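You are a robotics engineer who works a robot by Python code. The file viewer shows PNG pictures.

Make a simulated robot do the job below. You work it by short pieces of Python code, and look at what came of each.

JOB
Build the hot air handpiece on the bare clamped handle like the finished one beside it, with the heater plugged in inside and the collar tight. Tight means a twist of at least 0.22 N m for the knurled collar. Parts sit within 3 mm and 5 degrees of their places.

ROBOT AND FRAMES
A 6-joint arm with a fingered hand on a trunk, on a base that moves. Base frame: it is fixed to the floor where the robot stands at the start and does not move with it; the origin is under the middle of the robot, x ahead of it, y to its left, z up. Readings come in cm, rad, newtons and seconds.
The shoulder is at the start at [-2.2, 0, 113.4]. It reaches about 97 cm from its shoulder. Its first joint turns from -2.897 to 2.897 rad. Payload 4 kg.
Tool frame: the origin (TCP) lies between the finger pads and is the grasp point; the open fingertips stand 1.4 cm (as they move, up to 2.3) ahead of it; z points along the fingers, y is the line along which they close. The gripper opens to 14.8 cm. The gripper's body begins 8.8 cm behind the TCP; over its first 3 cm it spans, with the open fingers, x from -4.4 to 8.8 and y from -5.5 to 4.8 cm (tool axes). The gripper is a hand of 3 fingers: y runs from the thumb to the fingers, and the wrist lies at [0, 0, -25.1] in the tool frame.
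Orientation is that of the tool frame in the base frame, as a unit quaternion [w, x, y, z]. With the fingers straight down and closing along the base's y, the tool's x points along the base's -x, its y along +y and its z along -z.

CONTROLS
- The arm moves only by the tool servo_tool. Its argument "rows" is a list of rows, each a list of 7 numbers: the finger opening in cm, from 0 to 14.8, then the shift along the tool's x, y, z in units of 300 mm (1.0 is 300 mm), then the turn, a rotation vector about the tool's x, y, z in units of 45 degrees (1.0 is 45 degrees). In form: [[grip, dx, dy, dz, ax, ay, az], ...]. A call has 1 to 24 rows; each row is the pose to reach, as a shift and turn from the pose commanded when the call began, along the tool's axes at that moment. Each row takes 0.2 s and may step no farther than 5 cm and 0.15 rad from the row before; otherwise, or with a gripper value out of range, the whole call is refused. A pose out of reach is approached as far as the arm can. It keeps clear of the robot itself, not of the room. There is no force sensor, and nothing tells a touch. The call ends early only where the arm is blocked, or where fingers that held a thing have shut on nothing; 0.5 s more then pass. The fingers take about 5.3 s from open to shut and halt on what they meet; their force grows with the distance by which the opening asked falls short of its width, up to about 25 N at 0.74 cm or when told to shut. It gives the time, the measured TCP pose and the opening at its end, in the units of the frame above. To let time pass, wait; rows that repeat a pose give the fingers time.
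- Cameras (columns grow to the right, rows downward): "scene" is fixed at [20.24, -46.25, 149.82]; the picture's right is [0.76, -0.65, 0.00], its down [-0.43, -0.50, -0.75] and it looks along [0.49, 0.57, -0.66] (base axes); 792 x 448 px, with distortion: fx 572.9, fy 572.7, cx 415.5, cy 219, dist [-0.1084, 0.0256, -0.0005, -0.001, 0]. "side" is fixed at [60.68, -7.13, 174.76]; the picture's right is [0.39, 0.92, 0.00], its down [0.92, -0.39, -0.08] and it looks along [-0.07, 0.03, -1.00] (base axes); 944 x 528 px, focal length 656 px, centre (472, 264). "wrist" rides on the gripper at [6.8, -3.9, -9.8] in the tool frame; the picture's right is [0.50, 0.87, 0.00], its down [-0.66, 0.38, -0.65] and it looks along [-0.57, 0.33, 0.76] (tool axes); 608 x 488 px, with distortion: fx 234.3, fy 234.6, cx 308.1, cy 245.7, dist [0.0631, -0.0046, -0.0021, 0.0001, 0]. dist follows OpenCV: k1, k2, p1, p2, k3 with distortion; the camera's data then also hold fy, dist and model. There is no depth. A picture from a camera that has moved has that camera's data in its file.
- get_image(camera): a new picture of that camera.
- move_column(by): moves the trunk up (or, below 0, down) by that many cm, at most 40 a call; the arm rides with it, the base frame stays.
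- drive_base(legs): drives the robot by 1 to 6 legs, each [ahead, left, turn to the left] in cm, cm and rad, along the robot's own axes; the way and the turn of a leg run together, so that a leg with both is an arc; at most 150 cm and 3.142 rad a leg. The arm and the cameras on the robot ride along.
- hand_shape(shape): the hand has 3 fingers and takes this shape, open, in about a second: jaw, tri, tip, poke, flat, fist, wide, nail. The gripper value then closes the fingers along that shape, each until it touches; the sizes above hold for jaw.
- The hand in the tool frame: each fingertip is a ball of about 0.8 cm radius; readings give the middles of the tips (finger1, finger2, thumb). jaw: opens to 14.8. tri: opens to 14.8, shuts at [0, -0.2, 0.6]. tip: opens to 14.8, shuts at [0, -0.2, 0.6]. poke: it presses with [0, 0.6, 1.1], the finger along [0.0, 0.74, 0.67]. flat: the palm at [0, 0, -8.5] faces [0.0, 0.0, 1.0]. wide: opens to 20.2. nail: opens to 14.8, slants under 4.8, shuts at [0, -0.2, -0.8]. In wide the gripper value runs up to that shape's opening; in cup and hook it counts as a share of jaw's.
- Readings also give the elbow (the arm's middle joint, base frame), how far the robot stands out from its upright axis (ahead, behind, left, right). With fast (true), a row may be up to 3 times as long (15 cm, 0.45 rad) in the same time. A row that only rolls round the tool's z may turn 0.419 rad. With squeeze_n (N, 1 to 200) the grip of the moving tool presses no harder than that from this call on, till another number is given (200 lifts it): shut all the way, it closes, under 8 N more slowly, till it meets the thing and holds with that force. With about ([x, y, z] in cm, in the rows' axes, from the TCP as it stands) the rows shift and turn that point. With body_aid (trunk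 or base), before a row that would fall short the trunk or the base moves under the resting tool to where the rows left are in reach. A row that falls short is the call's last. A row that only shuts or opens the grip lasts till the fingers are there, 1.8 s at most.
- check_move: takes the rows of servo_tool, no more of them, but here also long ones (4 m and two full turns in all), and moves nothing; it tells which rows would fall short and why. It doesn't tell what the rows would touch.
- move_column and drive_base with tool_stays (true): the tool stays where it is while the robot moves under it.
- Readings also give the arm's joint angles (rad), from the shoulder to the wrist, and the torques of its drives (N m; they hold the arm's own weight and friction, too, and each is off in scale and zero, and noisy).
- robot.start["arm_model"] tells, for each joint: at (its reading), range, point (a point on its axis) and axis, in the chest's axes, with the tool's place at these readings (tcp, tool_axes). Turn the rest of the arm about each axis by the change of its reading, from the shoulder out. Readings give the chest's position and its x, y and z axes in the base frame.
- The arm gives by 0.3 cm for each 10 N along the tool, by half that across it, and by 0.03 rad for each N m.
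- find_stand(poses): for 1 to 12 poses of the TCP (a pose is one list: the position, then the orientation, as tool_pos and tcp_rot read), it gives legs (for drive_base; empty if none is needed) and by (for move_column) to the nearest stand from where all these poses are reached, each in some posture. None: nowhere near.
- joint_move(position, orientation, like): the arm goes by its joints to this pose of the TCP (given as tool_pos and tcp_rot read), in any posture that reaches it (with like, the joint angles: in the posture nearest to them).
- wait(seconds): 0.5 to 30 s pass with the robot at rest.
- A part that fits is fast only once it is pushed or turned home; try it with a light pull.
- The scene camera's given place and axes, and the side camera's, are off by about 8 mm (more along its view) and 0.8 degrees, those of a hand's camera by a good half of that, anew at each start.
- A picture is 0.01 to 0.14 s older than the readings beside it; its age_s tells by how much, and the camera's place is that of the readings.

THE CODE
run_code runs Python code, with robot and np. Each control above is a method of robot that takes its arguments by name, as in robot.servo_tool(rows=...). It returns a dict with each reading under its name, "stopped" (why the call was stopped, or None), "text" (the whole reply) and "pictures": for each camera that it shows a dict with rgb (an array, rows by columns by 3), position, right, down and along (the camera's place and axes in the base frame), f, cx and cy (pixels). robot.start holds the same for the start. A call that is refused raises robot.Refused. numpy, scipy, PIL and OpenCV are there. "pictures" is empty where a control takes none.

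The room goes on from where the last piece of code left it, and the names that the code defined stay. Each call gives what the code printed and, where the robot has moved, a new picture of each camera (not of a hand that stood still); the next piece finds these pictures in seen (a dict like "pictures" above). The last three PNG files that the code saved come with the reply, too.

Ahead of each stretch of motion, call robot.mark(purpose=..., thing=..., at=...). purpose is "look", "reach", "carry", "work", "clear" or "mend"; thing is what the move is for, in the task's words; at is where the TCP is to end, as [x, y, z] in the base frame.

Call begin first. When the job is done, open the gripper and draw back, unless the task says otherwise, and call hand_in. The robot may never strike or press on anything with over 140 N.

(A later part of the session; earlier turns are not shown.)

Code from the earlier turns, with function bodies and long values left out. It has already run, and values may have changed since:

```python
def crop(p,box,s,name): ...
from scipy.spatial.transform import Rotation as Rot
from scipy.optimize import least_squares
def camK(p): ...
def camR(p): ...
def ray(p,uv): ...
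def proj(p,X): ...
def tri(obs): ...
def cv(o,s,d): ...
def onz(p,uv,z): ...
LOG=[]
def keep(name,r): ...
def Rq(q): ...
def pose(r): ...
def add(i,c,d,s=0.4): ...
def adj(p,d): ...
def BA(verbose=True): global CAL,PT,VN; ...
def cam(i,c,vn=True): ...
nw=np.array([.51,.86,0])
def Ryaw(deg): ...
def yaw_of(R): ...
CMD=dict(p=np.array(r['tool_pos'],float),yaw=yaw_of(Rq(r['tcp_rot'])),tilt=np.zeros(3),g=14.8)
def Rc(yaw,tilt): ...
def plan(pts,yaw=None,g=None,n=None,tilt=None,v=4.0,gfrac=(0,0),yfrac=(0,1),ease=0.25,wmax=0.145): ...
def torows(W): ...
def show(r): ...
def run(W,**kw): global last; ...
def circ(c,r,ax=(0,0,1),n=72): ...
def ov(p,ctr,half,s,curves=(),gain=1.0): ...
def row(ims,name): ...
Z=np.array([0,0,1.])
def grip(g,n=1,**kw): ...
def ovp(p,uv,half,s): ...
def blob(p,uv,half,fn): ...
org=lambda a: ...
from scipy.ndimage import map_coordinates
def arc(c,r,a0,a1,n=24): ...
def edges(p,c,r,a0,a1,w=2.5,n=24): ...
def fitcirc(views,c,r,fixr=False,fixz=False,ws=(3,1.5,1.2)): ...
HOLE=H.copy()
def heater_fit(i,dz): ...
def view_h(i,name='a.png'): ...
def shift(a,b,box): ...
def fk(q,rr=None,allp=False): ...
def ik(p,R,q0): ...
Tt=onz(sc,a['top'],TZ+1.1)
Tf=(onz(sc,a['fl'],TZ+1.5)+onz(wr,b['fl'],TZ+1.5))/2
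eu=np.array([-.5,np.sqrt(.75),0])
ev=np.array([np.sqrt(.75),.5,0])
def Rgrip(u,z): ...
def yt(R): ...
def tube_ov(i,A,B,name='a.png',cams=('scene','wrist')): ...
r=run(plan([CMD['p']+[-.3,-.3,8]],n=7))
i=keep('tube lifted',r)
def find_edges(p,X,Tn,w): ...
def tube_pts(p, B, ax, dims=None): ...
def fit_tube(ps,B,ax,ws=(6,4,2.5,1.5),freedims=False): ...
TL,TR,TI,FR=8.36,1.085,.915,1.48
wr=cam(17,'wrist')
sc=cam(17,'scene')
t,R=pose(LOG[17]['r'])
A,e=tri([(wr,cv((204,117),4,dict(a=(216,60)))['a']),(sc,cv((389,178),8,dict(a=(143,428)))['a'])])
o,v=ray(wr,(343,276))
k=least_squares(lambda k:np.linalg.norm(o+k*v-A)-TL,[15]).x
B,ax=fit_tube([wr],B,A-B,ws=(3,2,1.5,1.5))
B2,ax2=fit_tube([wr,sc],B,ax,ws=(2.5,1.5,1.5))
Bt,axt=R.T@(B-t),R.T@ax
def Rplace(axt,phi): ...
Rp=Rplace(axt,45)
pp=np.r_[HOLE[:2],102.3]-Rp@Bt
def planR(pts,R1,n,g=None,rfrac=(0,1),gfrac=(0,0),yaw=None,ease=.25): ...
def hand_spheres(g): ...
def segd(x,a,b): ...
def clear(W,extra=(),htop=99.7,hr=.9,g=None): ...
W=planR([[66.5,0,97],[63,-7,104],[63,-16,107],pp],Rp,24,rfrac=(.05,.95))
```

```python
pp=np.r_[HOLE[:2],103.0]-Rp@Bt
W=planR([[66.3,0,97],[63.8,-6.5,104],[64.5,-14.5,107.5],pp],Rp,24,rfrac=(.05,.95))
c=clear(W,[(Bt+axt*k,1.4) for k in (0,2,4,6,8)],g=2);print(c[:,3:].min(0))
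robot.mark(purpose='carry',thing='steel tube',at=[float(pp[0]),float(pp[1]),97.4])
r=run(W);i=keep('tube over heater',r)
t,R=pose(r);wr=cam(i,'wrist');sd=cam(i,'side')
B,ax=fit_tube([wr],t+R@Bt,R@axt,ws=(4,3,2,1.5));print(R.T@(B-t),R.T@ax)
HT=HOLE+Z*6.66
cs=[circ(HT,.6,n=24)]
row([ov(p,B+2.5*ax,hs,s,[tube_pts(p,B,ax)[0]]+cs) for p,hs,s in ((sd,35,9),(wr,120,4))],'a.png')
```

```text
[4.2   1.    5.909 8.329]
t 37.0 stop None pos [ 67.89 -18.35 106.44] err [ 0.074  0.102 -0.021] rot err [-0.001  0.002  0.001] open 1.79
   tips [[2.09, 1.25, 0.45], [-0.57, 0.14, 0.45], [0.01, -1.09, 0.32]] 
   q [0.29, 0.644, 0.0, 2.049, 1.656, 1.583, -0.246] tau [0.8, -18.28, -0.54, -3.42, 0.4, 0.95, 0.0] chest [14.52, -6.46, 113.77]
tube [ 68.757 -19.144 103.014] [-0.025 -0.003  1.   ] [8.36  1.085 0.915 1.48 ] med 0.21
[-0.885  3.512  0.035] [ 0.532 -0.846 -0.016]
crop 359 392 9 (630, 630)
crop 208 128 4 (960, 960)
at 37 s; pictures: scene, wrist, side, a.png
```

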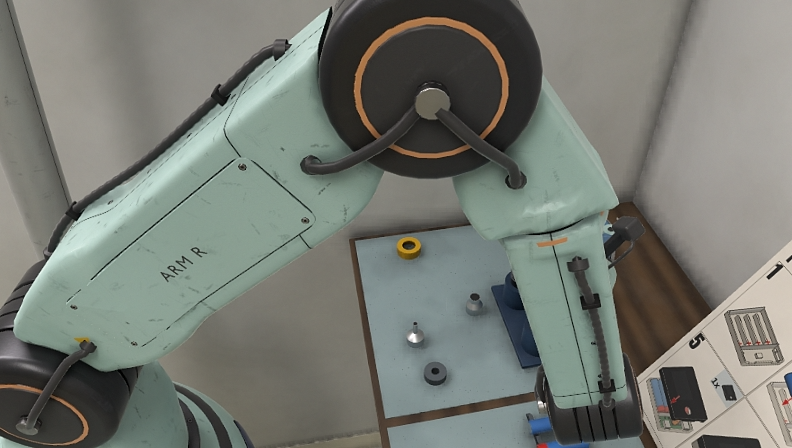

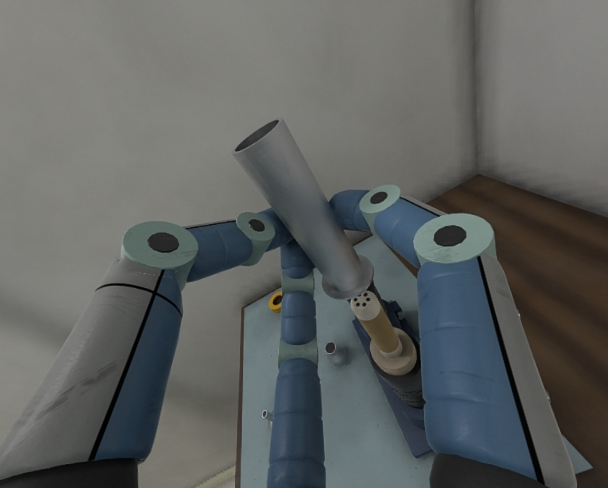

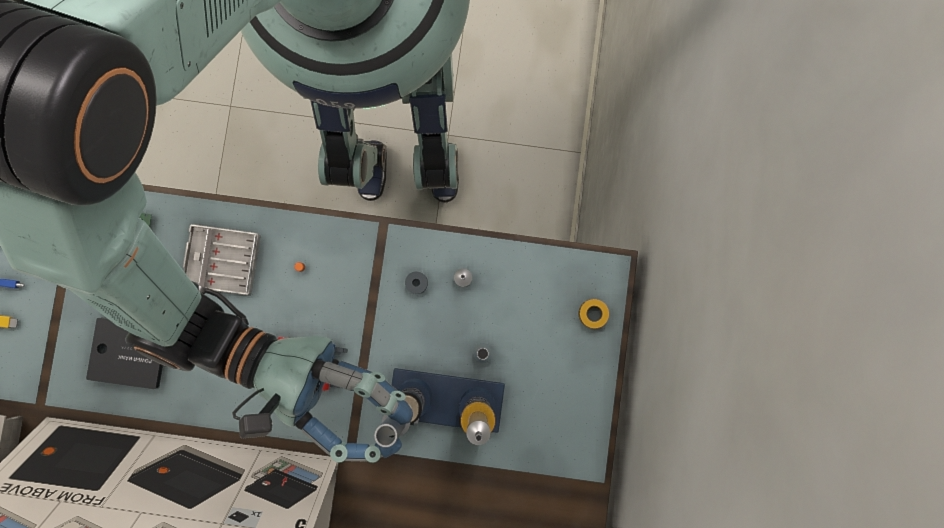

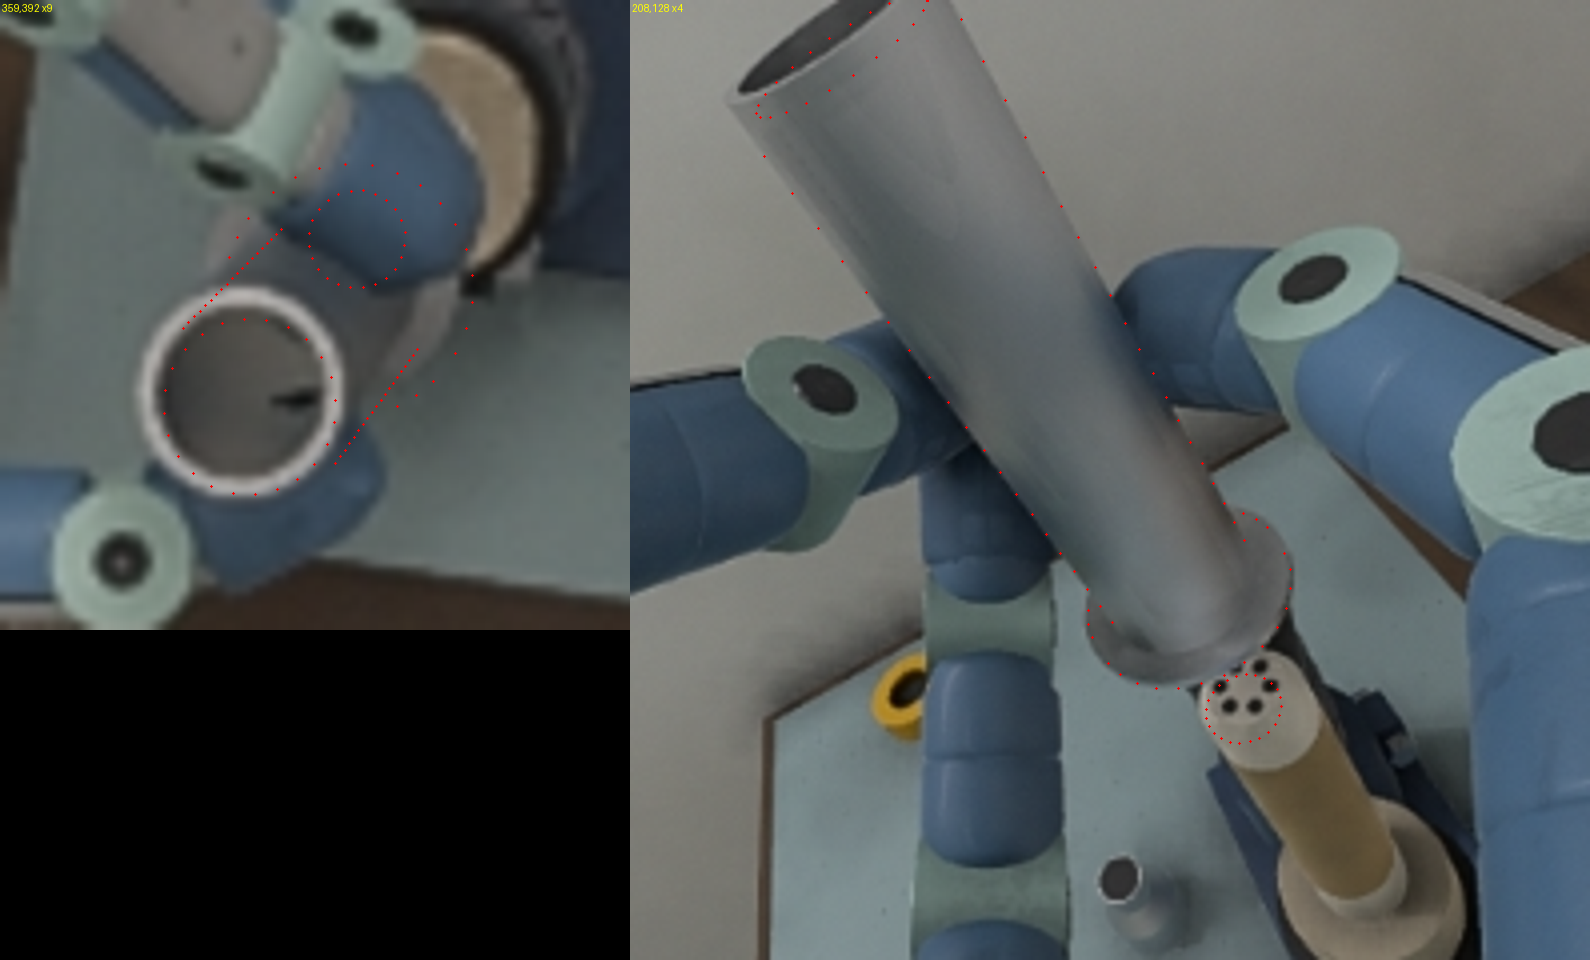

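```python
row([ovp(LOG[13]['pics']['scene'],(559,249),15,14),ovp(LOG[13]['pics']['side'],(398,418),15,14),ovp(LOG[18]['pics']['wrist'],(362,299),15,14),ovp(LOG[18]['pics']['wrist'],(264,413),15,14)],'a.png')
row([ovp(LOG[18]['pics']['wrist'],(330,348),15,12),ovp(LOG[17]['pics']['wrist'],(23,139),15,12),ovp(LOG[15]['pics']['wrist'],(160,333),20,9),ovp(LOG[13]['pics']['wrist'],(103,149),20,9),ovp(LOG[14]['pics']['wrist'],(190,275),15,12)],'b.png')
```

```text
crop 544 234 14 (420, 420)
crop 383 403 14 (420, 420)
crop 347 284 14 (420, 420)
crop 249 398 14 (420, 420)
crop 315 333 12 (360, 360)
crop 8 124 12 (360, 360)
crop 140 313 9 (360, 360)
crop 83 129 9 (360, 360)
crop 175 260 12 (360, 360)
at 37 s; pictures: a.png, b.png
```

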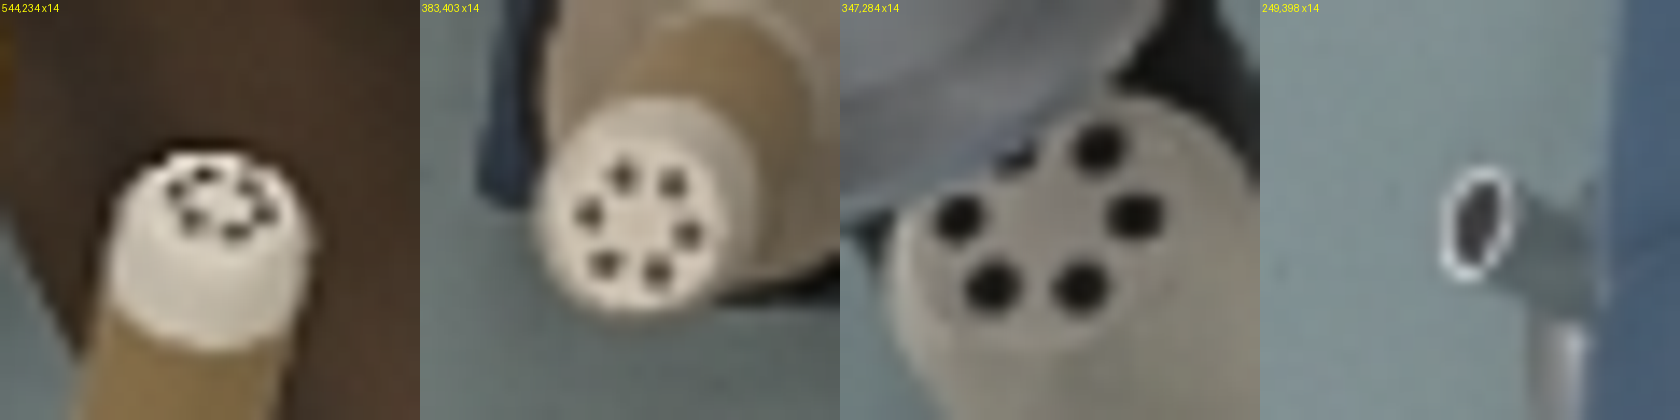

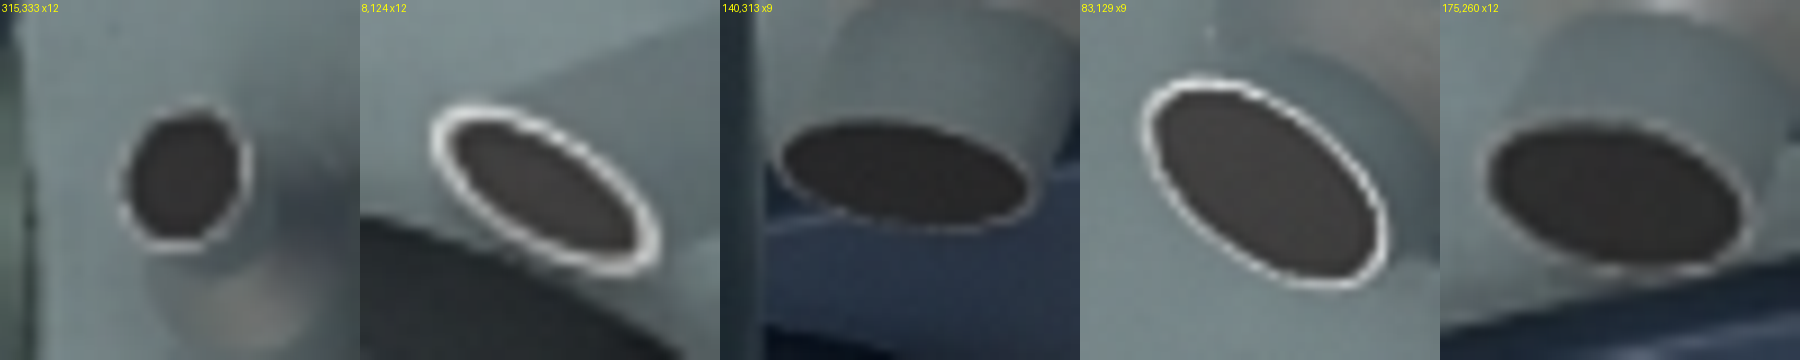

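```python
add(13,'scene',cv((544,234),14,dict(HT=(221,203))),.3);add(13,'side',cv((383,403),14,dict(HT=(639-420,224))),.3)
add(18,'wrist',cv((347,284),14,dict(HT=(1047-840,217))),.3);add(18,'wrist',cv((249,398),14,dict(noz=(1477-1260,222))));add(18,'wrist',cv((315,333),12,dict(wide=(185,175))))
add(17,'wrist',cv((8,124),12,dict(noz=(548-360,189))),.6);add(15,'wrist',cv((140,313),9,dict(wide=(907-720,173))),.6);add(13,'wrist',cv((83,129),9,dict(wide=(1267-1080,184))),.6);add(14,'wrist',cv((175,260),12,dict(wide=(1618-1440,194))),.6)
add(11,'wrist',cv((253,151),6,dict(HT=(1105-840,802))))
for j in (14,15,17):
    p=cam(j,'wrist');c,_=fitcirc([(p,0,345)],PT['col'],1.13,fixz=True,ws=(6,3,1.5));add(j,'wrist',dict(col=proj(p,c)[0]),.5)
BA()
wr=cam(18,'wrist');sd=cam(18,'side');t,R=pose(LOG[18]['r'])
A,e=tri([(wr,(257.5,135.3)),(sd,cv((359,392),9,dict(a=(241,391)))['a'])]);print(A,e)
o,v=ray(wr,(347,276));k=least_squares(lambda k:np.linalg.norm(o+k*v-A)-TL,[15]).x;B=o+k*v
B,ax=fit_tube([wr],B,A-B,ws=(3,2,1.5,1.5));print(R.T@(B-t),R.T@ax)
B2,ax2=fit_tube([wr,sd],B,ax,ws=(2,1.5,1.5));print(R.T@(B2-t),R.T@ax2)
fit_tube([wr,sd],B2,ax2,ws=(1.5,1.5),freedims=True)
HT=PT['HT'];cs=[circ(HT,.6,n=24),circ(PT['hole'],1.62,n=40)]
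row([ov(p,B+2.5*ax,hs,s,[tube_pts(p,B2,ax2)[0]]+cs) for p,hs,s in ((sd,35,9),(wr,(110,135),4))],'a.png')
```

```text
circle [67.711  8.744 81.595] 1.158 med res 0.11
circle [67.632  8.721 81.595] 1.16 med res 0.07
circle [67.724  8.717 81.595] 1.145 med res 0.1
0 scene heat(-0.0,-0.2) noz(-0.1,-0.1) wide(-0.0,-0.1) col(-0.0,0.1) tube(0.1,0.1) hole(-0.1,0.1) mtip(0.1,0.0) pA(0.1,-0.9) pB(0.2,-0.0) pC(0.2,0.2) F0(1.1,-0.2) F2(-1.1,1.2) F1(-0.5,0.4)
0 side heat(-0.1,-0.1) noz(-0.1,0.1) wide(0.0,-0.2) col(0.1,0.1) tube(-0.1,-0.0) hole(-0.0,0.2) mtip(-0.0,-0.0) pA(-0.3,0.3) pB(-0.4,0.3) pC(0.2,-0.1) F2(1.0,-0.1) F1(-0.3,-1.2) org(-0.1,0.1)
0 wrist heat(0.2,-0.0) noz(0.1,-0.0) wide(0.0,-0.0) col(-0.2,0.4) tube(0.2,-0.1) hole(-1.1,-0.9) pA(-0.6,-0.2) pB(0.1,0.5) pC(0.2,-0.3) org(-0.1,0.2)
1 wrist heat(-0.2,-0.3) noz(-0.2,0.0) wide(0.2,0.1) col(-0.1,0.1) tube(0.1,0.2) hole(0.2,0.2) mtip(0.1,-0.0) pA(-0.1,-0.5) pB(0.0,0.0) pC(-0.1,0.2) F1(1.5,-1.5) F0(-8.9,-3.9) F2(9.7,-6.0) org(-0.0,-0.3)
1 scene F0(0.9,-0.8) F2(-1.3,-0.9)
1 side F0(-0.1,1.1) F1(0.2,-0.9)
2 wrist heat(0.1,-0.0) noz(-0.0,0.4) wide(-0.1,0.1) pB(-0.4,-0.8) F2(2.9,-3.3) F0(-7.8,2.0) F1(-2.7,-4.2) org(0.4,-0.3)
2 scene F0(-0.2,1.8) F1(-1.8,0.6) F2(0.3,0.8)
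3 wrist heat(-0.0,0.1) org(0.0,0.1) noz(0.1,-0.1)
5 wrist stand(0.1,0.0) ht5(-0.0,-0.0) noz(-0.1,-0.2) wide(0.0,0.2)
5 scene stand(-0.1,0.1) ht5(0.1,-0.1)
6 wrist org(-0.2,-0.0) hole(-0.0,-0.1) ht6(-0.1,-0.1) pA(-0.1,-0.2)
6 scene ht6(0.3,-0.2)
4 wrist ht4(0.0,0.0)
4 scene ht4(-0.0,0.0)
13 scene HT(0.0,-0.0)
13 side HT(0.1,-0.1)
18 wrist HT(-0.1,0.2) noz(0.2,-0.1) wide(-0.1,-0.1)
17 wrist noz(-0.2,-0.1) col(0.0,-0.1)
15 wrist wide(0.1,0.1) col(0.0,-0.0)
13 wrist wide(0.1,-0.2)
14 wrist wide(0.2,-0.3) col(-0.2,-0.1)
11 wrist HT(0.3,0.1)
cost 42.69058878675431
scene [ 0.165 -0.785  0.366  0.001  0.012  0.009] [0.147 0.145 0.12  0.002 0.002 0.002]
side [ 0.235 -0.074 -0.245 -0.008 -0.002 -0.   ] [0.194 0.204 0.146 0.002 0.002 0.002]
wrist [ 0.473 -0.078  0.798 -0.002 -0.009  0.004] [0.047 0.047 0.052 0.002 0.002 0.001]
0 [ 0.009  0.012  0.002 -0.001  0.     0.   ]
1 [ 0.008 -0.018 -0.004 -0.001  0.    -0.   ]
2 [-0.028  0.051  0.129 -0.002 -0.001  0.   ]
3 [ 0.027 -0.01  -0.042  0.     0.     0.   ]
4 [ 0.004  0.002 -0.    -0.     0.    -0.   ]
5 [-0.014 -0.027 -0.026  0.001 -0.     0.001]
6 [-0.047 -0.062 -0.018  0.002 -0.002 -0.   ]
11 [ 0.098  0.056 -0.004 -0.001  0.002 -0.   ]
13 [ 0.01  -0.015  0.003  0.     0.     0.   ]
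14 [-0.023 -0.036  0.018  0.001 -0.    -0.   ]
15 [ 0.021  0.005 -0.01  -0.     0.    -0.   ]
17 [-0.023 -0.024 -0.049  0.001 -0.001  0.   ]
18 [-0.029  0.063  0.013  0.    -0.     0.   ]
HT [ 68.534 -19.326 100.661] [0.051 0.044 0.056]
col [67.711  8.714 81.813] [0.07  0.051 0.117]
heat [ 53.764 -12.909  88.117] [0.041 0.038 0.065]
hole [ 68.489 -19.301  94.048] [0.055 0.045 0.078]
ht4 [ 53.851 -12.974  88.169] [0.057 0.06  0.079]
ht5 [ 53.768 -13.002  93.929] [0.048 0.055 0.066]
ht6 [ 68.377 -19.411 104.005] [0.057 0.061 0.064]
mtip [ 73.072 -11.579 105.325] [0.072 0.058 0.076]
noz [55.725 -6.466 84.497] [0.041 0.038 0.071]
org [ 45.133 -27.541  80.974] [0.054 0.057 0.096]
pA [ 63.839 -20.527  80.99 ] [0.078 0.07  0.124]
pB [71.904 -6.926 80.993] [0.114 0.074 0.127]
pC [ 69.719 -23.987  80.994] [0.121 0.091 0.129]
stand [ 53.748 -12.939  81.52 ] [0.053 0.052 0.104]
tube [79.182 -0.642 88.748] [0.091 0.068 0.11 ]
wide [66.619 -8.042 83.458] [0.048 0.042 0.065]
[ 68.38  -19.264 111.453] [array([-0.5,  0.6]), array([-0. ,  0.3])]
tube [ 68.478 -19.393 103.139] [-0.017  0.009  1.   ] [8.36  1.085 0.915 1.48 ] med 0.16
[-0.833  3.394 -0.338] [ 0.53  -0.848 -0.001]
tube [ 68.512 -19.317 103.128] [-0.016  0.008  1.   ] [8.36  1.085 0.915 1.48 ] med 0.19
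[-0.864  3.388 -0.26 ] [ 0.531 -0.847 -0.002]
tube [ 68.515 -19.313 103.034] [-0.016  0.008  1.   ] [8.453 1.084 0.926 1.517] med 0.15
crop 357 390 9 (630, 630)
crop 217 111 4 (880, 1080)
at 37 s; pictures: a.png
```

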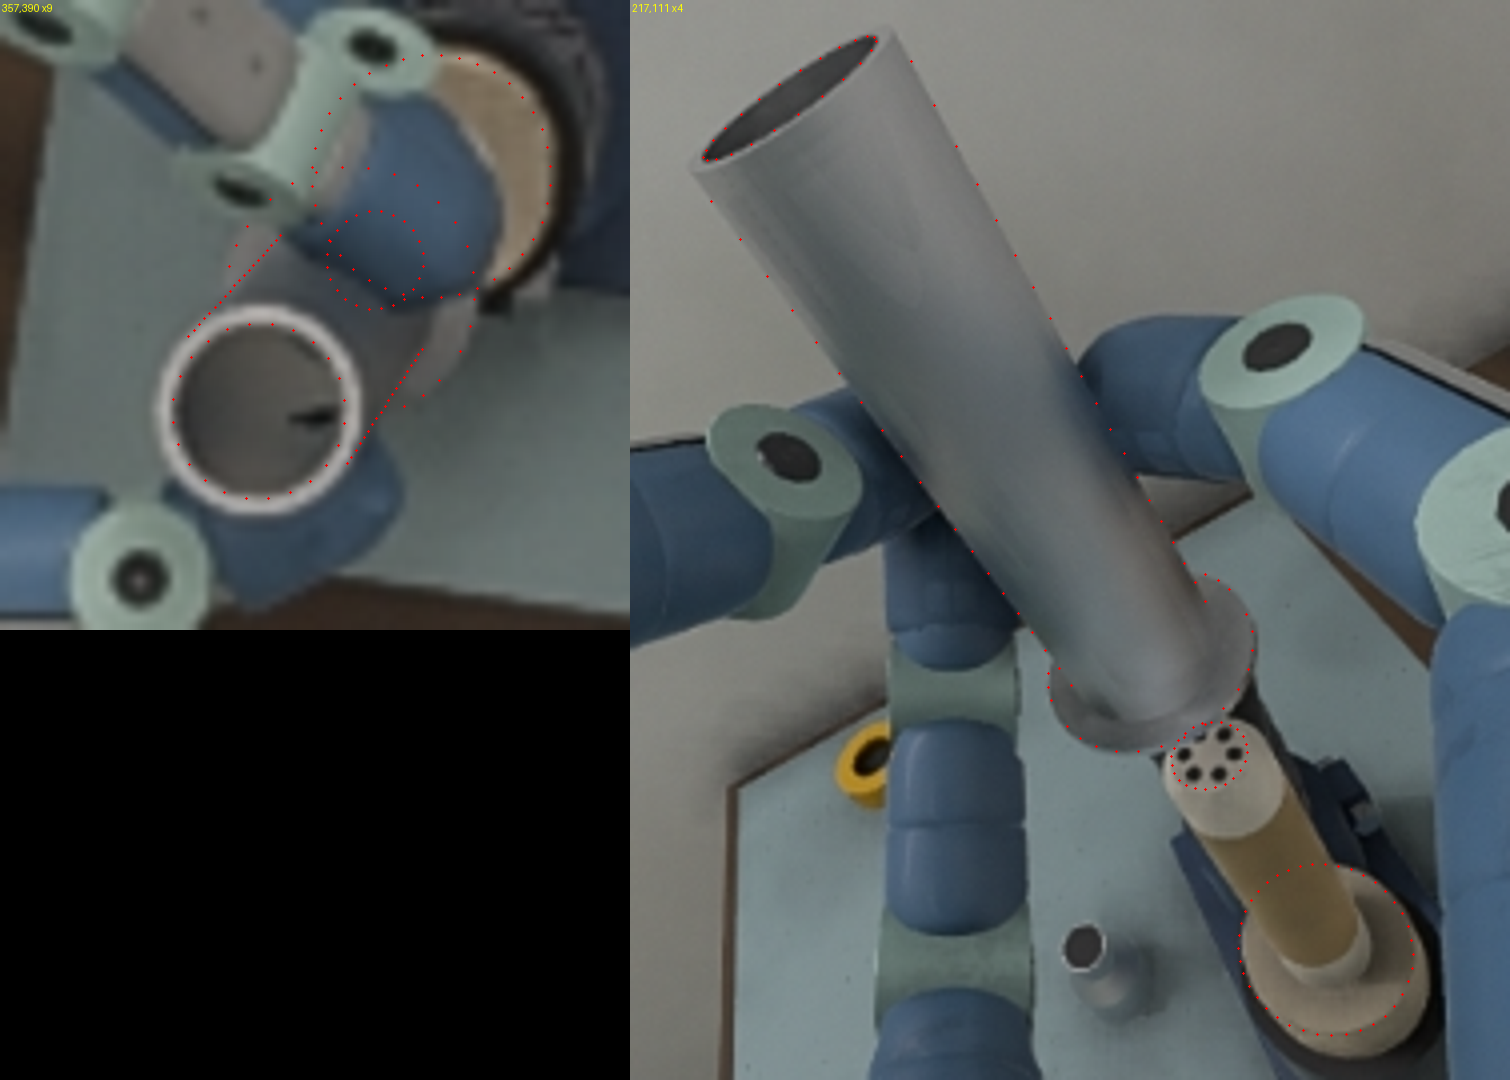

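```python
TL,TR,TI,FR=8.42,1.085,.922,1.5
HOLE=PT['hole'].copy()
def align(B,ax,target,t):
    dR=Rot.from_rotvec(np.cross(ax,Z)).as_matrix()
    return CMD['p']+(target+dR@(t-B)-t), Rot.from_matrix(dR@Rot.from_rotvec(CMD['tilt']).as_matrix()).as_rotvec()
Bc=np.array([68.51,-19.33,103.07]);Bt,axt=R.T@(Bc-t),R.T@ax2
p1,tl=align(Bc,ax2,np.r_[HT[:2],101.2],t)
W=plan([p1],tilt=tl,n=3);W+=[(p1-Z*d,CMD['yaw'],tl,0) for d in (.35,.7,1.05,1.4,1.8,2.1)]
r=run(W);i=keep('tube started',r)
def tube_check(i):
    global B,ax,t,R
    t,R=pose(LOG[i]['r']);wr=cam(i,'wrist');sd=cam(i,'side')
    B,ax=fit_tube([wr,sd],t+R@Bt,R@axt,ws=(3,2,1.5,1.5));print(R.T@(B-t),R.T@ax)
    cs=[circ(PT['hole'],1.62,n=40)]
    row([ov(p,B+2.5*ax,hs,s,[tube_pts(p,B,ax)[0]]+cs) for p,hs,s in ((sd,35,9),(wr,(110,135),4))],'a.png')
tube_check(i)
```

```text
t 39.3 stop None pos [ 67.82 -18.53 102.54] err [-0.076 -0.057  0.032] rot err [ 0.001 -0.002  0.002] open 1.76
   tips [[2.09, 1.25, 0.45], [-0.57, 0.14, 0.45], [0.01, -1.09, 0.32]] 
   q [0.286, 0.744, 0.0, 2.019, 1.658, 1.587, -0.298] tau [0.55, -19.06, -0.39, -2.85, 0.29, 0.96, 0.06] chest [14.52, -6.45, 113.77]
tube [ 68.466 -19.313  99.116] [-0.003 -0.002  1.   ] [8.42  1.085 0.922 1.5  ] med 0.23
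[-0.968  3.436 -0.108] [ 0.532 -0.847 -0.   ]
crop 362 384 9 (630, 630)
crop 217 111 4 (880, 1080)
at 39 s; pictures: scene, wrist, side, a.png
```

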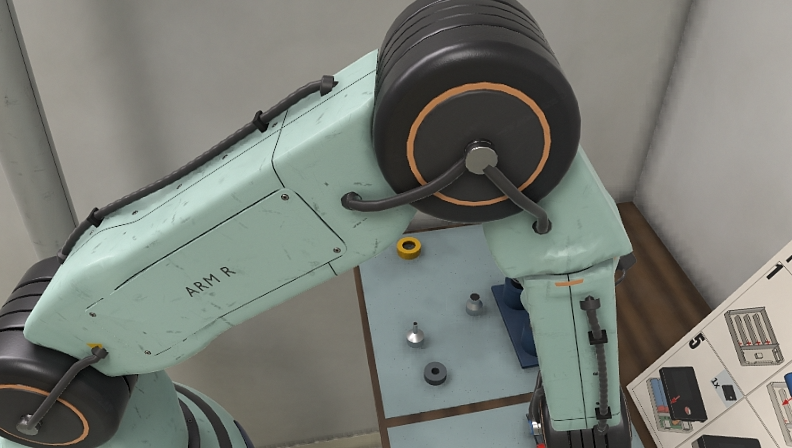

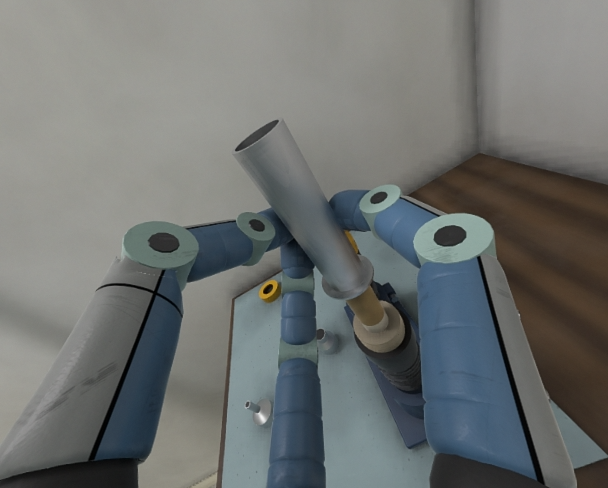

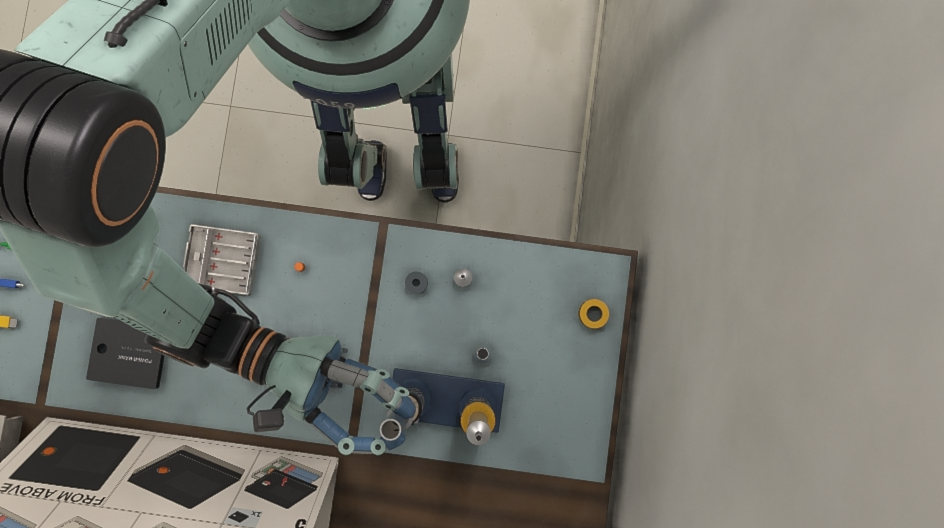

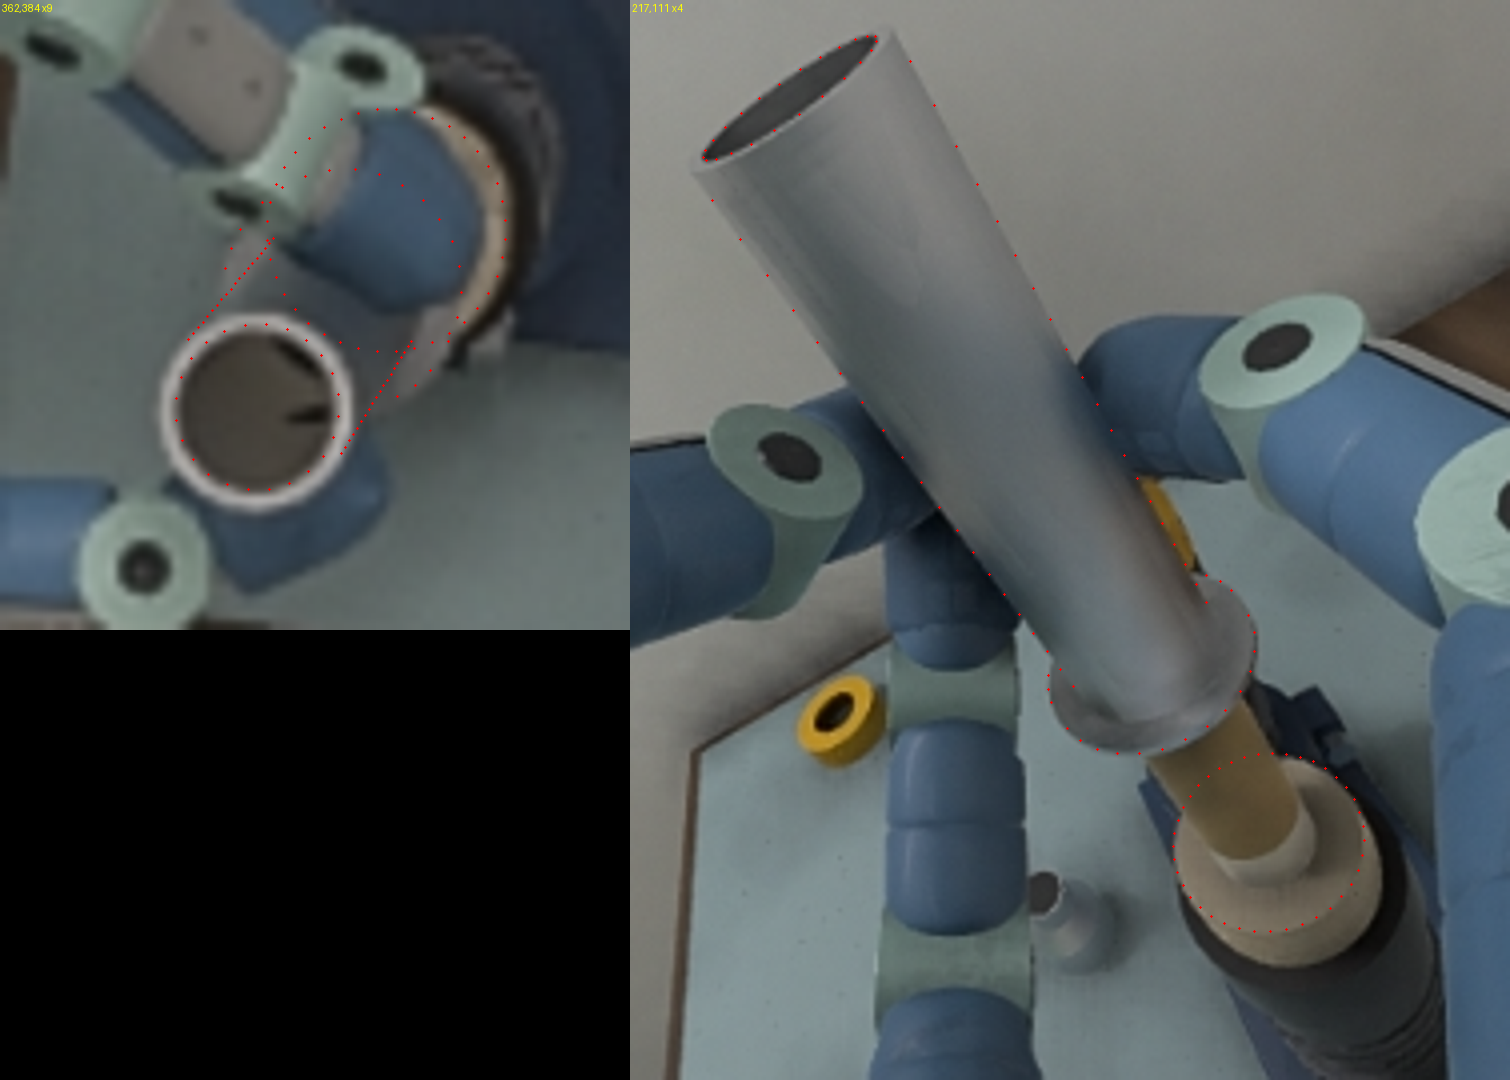

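```python
r=run(plan([CMD['p']+[0.01,0,-5.15]],n=9));i=keep('tube down',r)
tube_check(i)
```

```text
t 41.6 stop None pos [ 67.87 -18.51  97.37] err [-0.036 -0.037  0.012] rot err [ 0.001 -0.002  0.002] open 1.74
   tips [[2.13, 0.97, 0.55], [-0.57, 0.14, 0.45], [0.03, -1.19, 0.4]] 
   q [0.281, 0.876, 0.0, 1.962, 1.662, 1.592, -0.375] tau [0.95, -18.99, -0.54, -1.97, 0.2, 0.52, 0.04] chest [14.5, -6.45, 113.77]
tube [ 68.479 -19.372  94.007] [0.003 0.001 1.   ] [8.42  1.085 0.922 1.5  ] med 0.26
[-0.91  3.4  -0.19] [ 0.534 -0.846  0.005]
crop 366 377 9 (630, 630)
crop 216 110 4 (880, 1080)
at 42 s; pictures: scene, wrist, side, a.png
```

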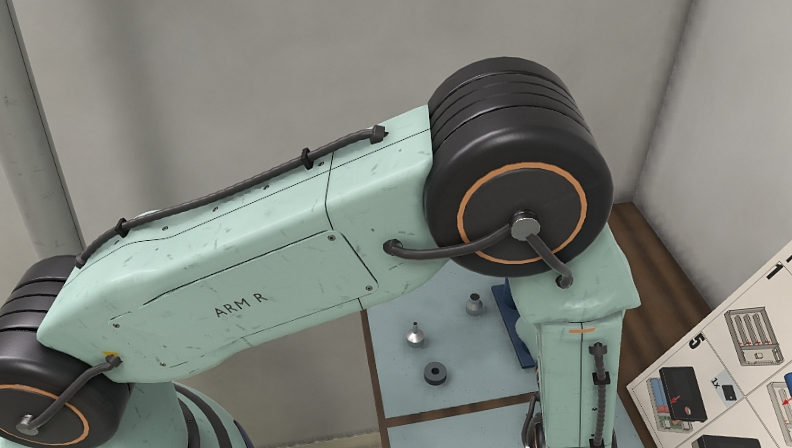

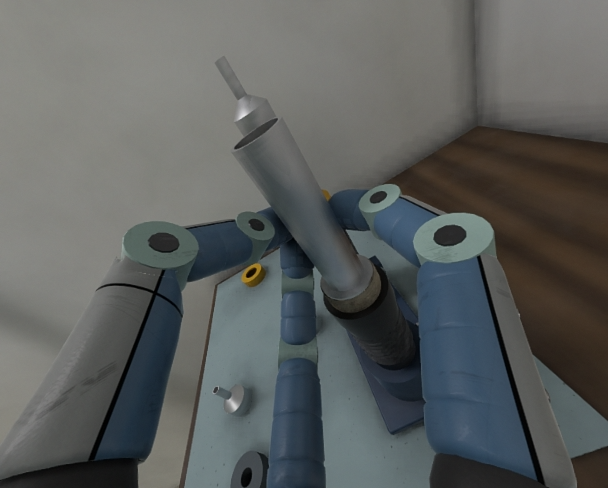

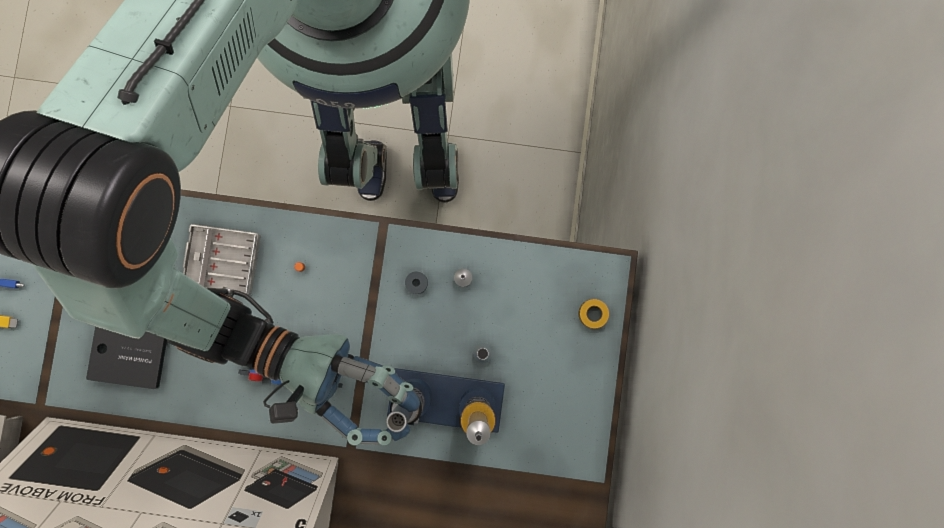

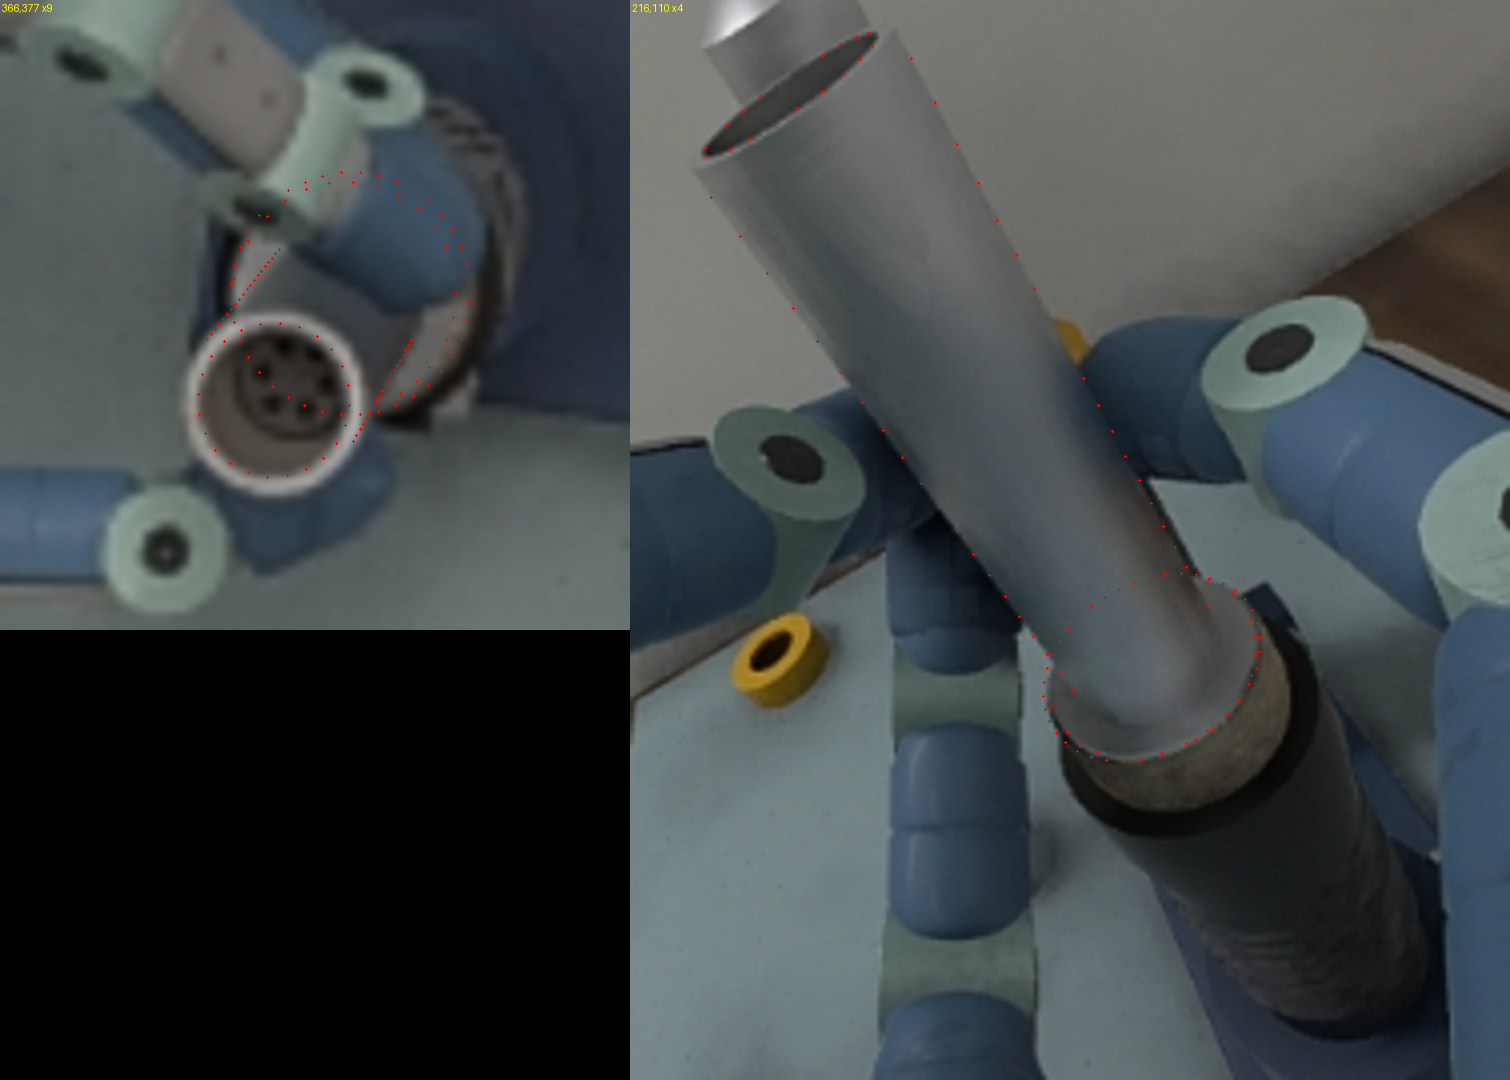

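```python
t,R=pose(LOG[20]['r']);sd=cam(20,'side')
for uv in [(353,437),(384.5,438)]:
    x=R.T@(onz(sd,uv,98.3)-t);print('hinge v,z',x@ev,x[2])
t15,R15=pose(LOG[15]['r']);wc=t15-25.1*R15[:,2]
print('wrist ext',(onz(cam(15,'side'),(634,336),wc[2])-wc)@nw,(onz(cam(13,'side'),(683,497),117.5)-np.array([79.19,-.48,117.5]))@nw)
# wall from its corner with the back wall, seen in two views
for z in (90,100):
    f=lambda xy:[ (lambda u,a,b:(u-a)[0]*(b-a)[1]-(u-a)[1]*(b-a)[0])(proj(p,np.r_[xy,z])[0],np.array(a,float),np.array(b,float))/np.linalg.norm(np.subtract(a,b)) for p,a,b in ((cam(0,'scene'),(690,0),(636,198)),(cam(1,'wrist'),(339,330),(355,480)),(cam(18,'wrist'),(474,0),(478,172)))]
    s=least_squares(f,[100,-5]);print(s.x,s.x@nw[:2],s.fun)
print('model collar');MC,_=fitcirc([(cam(0,'scene'),110,310),(cam(0,'side'),50,260)],np.r_[PT['mtip'][:2],94.6],2.1,ws=(1.5,1,1))
robot.mark(purpose='clear',thing='steel tube',at=[63,-22,102])
r=grip(4.6);i=keep('tube released',r)
C=PT['col'].copy()
p0=CMD['p'];bk=-Rc(CMD['yaw'],CMD['tilt'])[:,2]
W=planR([p0+Z*1.6+bk*.5,p0+Z*3.2+bk*4.5,[60.5,-19.5,103],[59.5,-9,103],[64,4,96],C+[-.2,-.3,8],C+Z*4.5],Ryaw(-31),24,g=5.8,rfrac=(.2,.85),gfrac=(0,.05),yaw=-31)
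print(clear(W,htop=101.4,hr=1.1).round(1))
try: print(robot.check_move(rows=torows(W))['text'])
except Exception as e: print(e)
print(np.array([np.linalg.norm(Rot.from_matrix(Rc(*a[1:3]).T@Rc(*b[1:3])).as_rotvec()) for a,b in zip(W,W[1:])]))
```

```text
hinge v,z 5.432343837040208 -4.238956213217001
hinge v,z 4.1784554856897005 -0.829648179734891
wrist ext 4.931124782448971 5.01984731336517
[115.116  -7.847] 51.96031419127054 [-0.209  0.073  0.19 ]
[113.853  -8.225] 50.99143013169562 [ 0.387 -0.089 -0.3  ]
model collar
circle [ 72.986 -11.548  94.704] 2.104 med res 0.28
t 42.9 stop None pos [ 67.88 -18.53  97.35] err [-0.026 -0.057 -0.008] rot err [ 0.001 -0.002  0.002] open 4.66
   tips [[2.75, 1.62, 0.55], [-2.72, 1.6, 0.56], [0.03, -3.1, 0.54]] 
   q [0.281, 0.876, 0.0, 1.962, 1.662, 1.592, -0.375] tau [0.75, -19.16, -0.49, -2.44, 0.17, 0.88, 0.05] chest [14.52, -6.45, 113.77]
[[ 67.9 -18.5  97.6   4.7   0.6  28.   11.2]
 [ 67.7 -18.6  98.4   5.    0.6  28.2  11.9]
 [ 67.4 -19.   99.2   5.7   0.6  28.7  12.7]
 [ 66.5 -20.3  99.8   7.3   0.8  30.2  13.3]
 [ 64.9 -21.6 100.5   9.5   2.3  32.2  14. ]
 [ 62.6 -21.1 101.8  11.3   2.6  32.9  15.2]
 [ 60.6 -19.7 103.   11.1   3.4  32.8  16.2]
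 [ 60.1 -17.7 103.    9.7   3.6  31.4  16.2]
 [ 59.8 -14.9 103.    8.4   4.3  28.6  16.4]
 [ 59.6 -11.7 103.    8.    6.4  25.4  16.7]
 [ 59.5  -8.9 103.    8.2   5.4  22.6  17.3]
 [ 59.7  -6.4 102.6   8.8   5.1  19.9  17.7]
 [ 60.4  -3.9 101.7   6.8   5.5  17.2  17.5]
 [ 61.3  -1.5 100.3   5.4   6.7  14.2  16.5]
 [ 62.3   0.8  98.7   5.    8.9  11.3  15.3]
 [ 63.4   2.9  97.    6.2  11.7   8.9  14. ]
 [ 64.4   4.7  95.4   8.5  14.8   6.8  12.9]
 [ 65.8   6.5  93.5  11.   17.9   4.9  11.4]
 [ 67.    7.8  91.6  13.1  20.3   2.6   9.8]
 [ 67.5   8.4  89.9  13.8  20.7   1.2   8.2]
 [ 67.6   8.6  88.4  13.9  20.8   0.9   6.8]
 [ 67.7   8.7  87.3  13.9  20.9   0.8   5.6]
 [ 67.7   8.7  86.5  13.9  20.9   0.8   4.9]
 [ 67.7   8.7  86.3  13.9  20.9   0.8   4.7]]
every row is in reach
fingertips at the last pose, as now bent (base frame): [[66.1, 11.5, 85.7], [70.7, 8.6, 85.7], [66.0, 6.1, 85.7]]
[0.    0.    0.    0.002 0.068 0.162 0.219 0.22  0.22  0.22  0.22  0.22  0.22  0.22  0.22  0.22  0.22  0.177 0.083 0.007 0.    0.    0.   ]
at 43 s; pictures: scene, wrist, side
```

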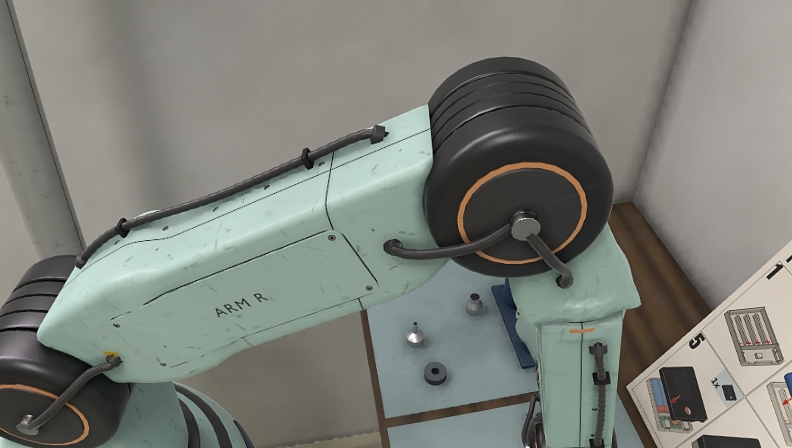

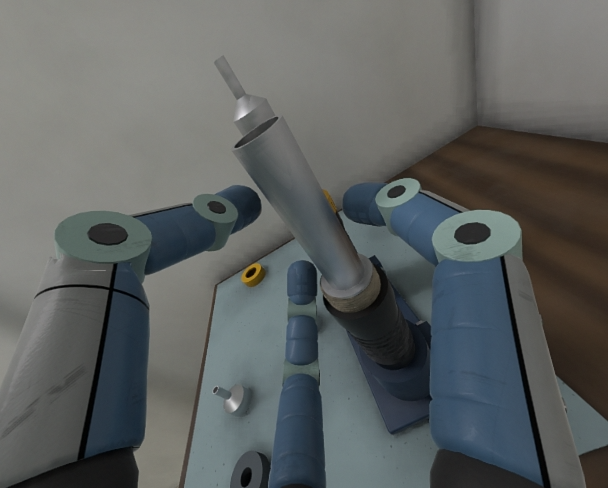

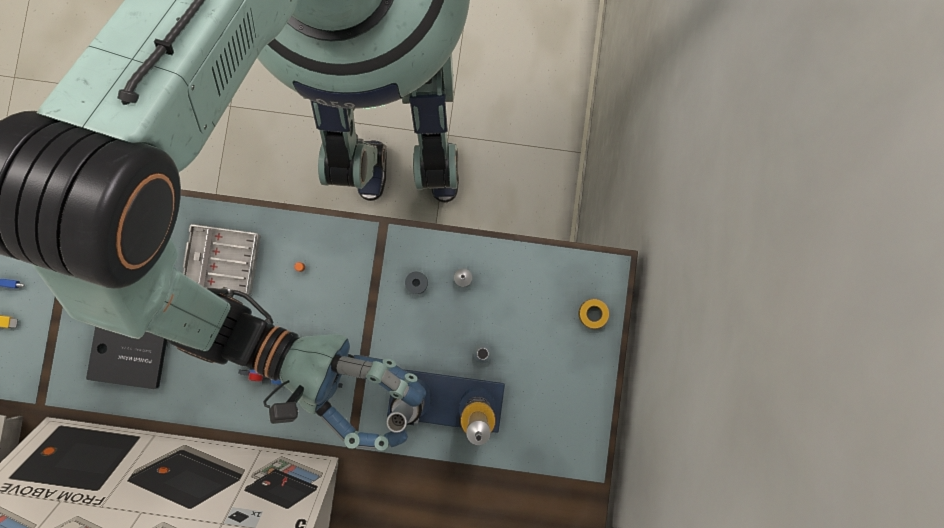

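```python
W=plan([p0+Z*1.6+bk*.4,p0+Z*3.6+bk*5],g=5.8,n=5)
r=run(W)
W=planR([[60.5,-19,103],[60,-9,102],[64.5,4,95],C+Z*4.6],Ryaw(-35),24,yaw=-35)
c=clear(W,htop=101.4,hr=1.1);print(c[:,3:].min(0))
st=max(np.linalg.norm(Rot.from_matrix(Rc(*a[1:3]).T@Rc(*b[1:3])).as_rotvec()) for a,b in zip(W,W[1:]));print(st)
assert c[:,3].min()>3 and c[:,4].min()>1.5 and st<.15
robot.mark(purpose='reach',thing='knurled collar',at=[67.7,8.7,81.85])
r=run(W);i=keep('above collar',r)
cs=[circ(C,2.1,n=40),circ(C,1.155,n=30),circ(C-Z*1.6,2.1,n=40)]
row([ov(cam(i,'scene'),C+2*Z,45,8,cs),ov(cam(i,'wrist'),C+Z,75,6,cs)],'a.png')
c_,_=fitcirc([(cam(i,'wrist'),0,345)],C,1.155,fixz=True,ws=(6,3,1.5))
```

```text
t 44.4 stop None pos [ 64.34 -22.03 101.05] err [-0.03  -0.021  0.094] rot err [ 0.001 -0.002  0.002] open 5.82
   tips [[3.16, 1.92, 0.59], [-3.21, 1.75, 0.59], [-0.01, -3.71, 0.62]] 
   q [0.396, 0.785, 0.0, 2.011, 1.555, 1.627, -0.332] tau [0.97, -17.74, -0.34, -2.74, 0.16, 0.99, 0.09] chest [14.52, -6.45, 113.77]
[3.773 2.43  0.774 4.763]
0.14063448787723953
t 49.5 stop None pos [67.7   8.66 86.5 ] err [-0.011 -0.054  0.087] rot err [ 0.003  0.001 -0.003] open 5.86
   tips [[3.16, 1.92, 0.59], [-3.21, 1.75, 0.59], [-0.01, -3.71, 0.62]] 
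   q [-0.737, 0.702, 0.0, 1.707, -0.134, 0.648, -0.538] tau [-0.8, -19.37, -0.52, -4.73, -0.1, -0.07, 0.02] chest [14.51, -6.44, 113.77]
crop 363 191 8 (720, 720)
crop 229 123 6 (900, 900)
circle [67.781  8.582 81.813] 1.15 med res 0.07
at 50 s; pictures: scene, wrist, side, a.png
```

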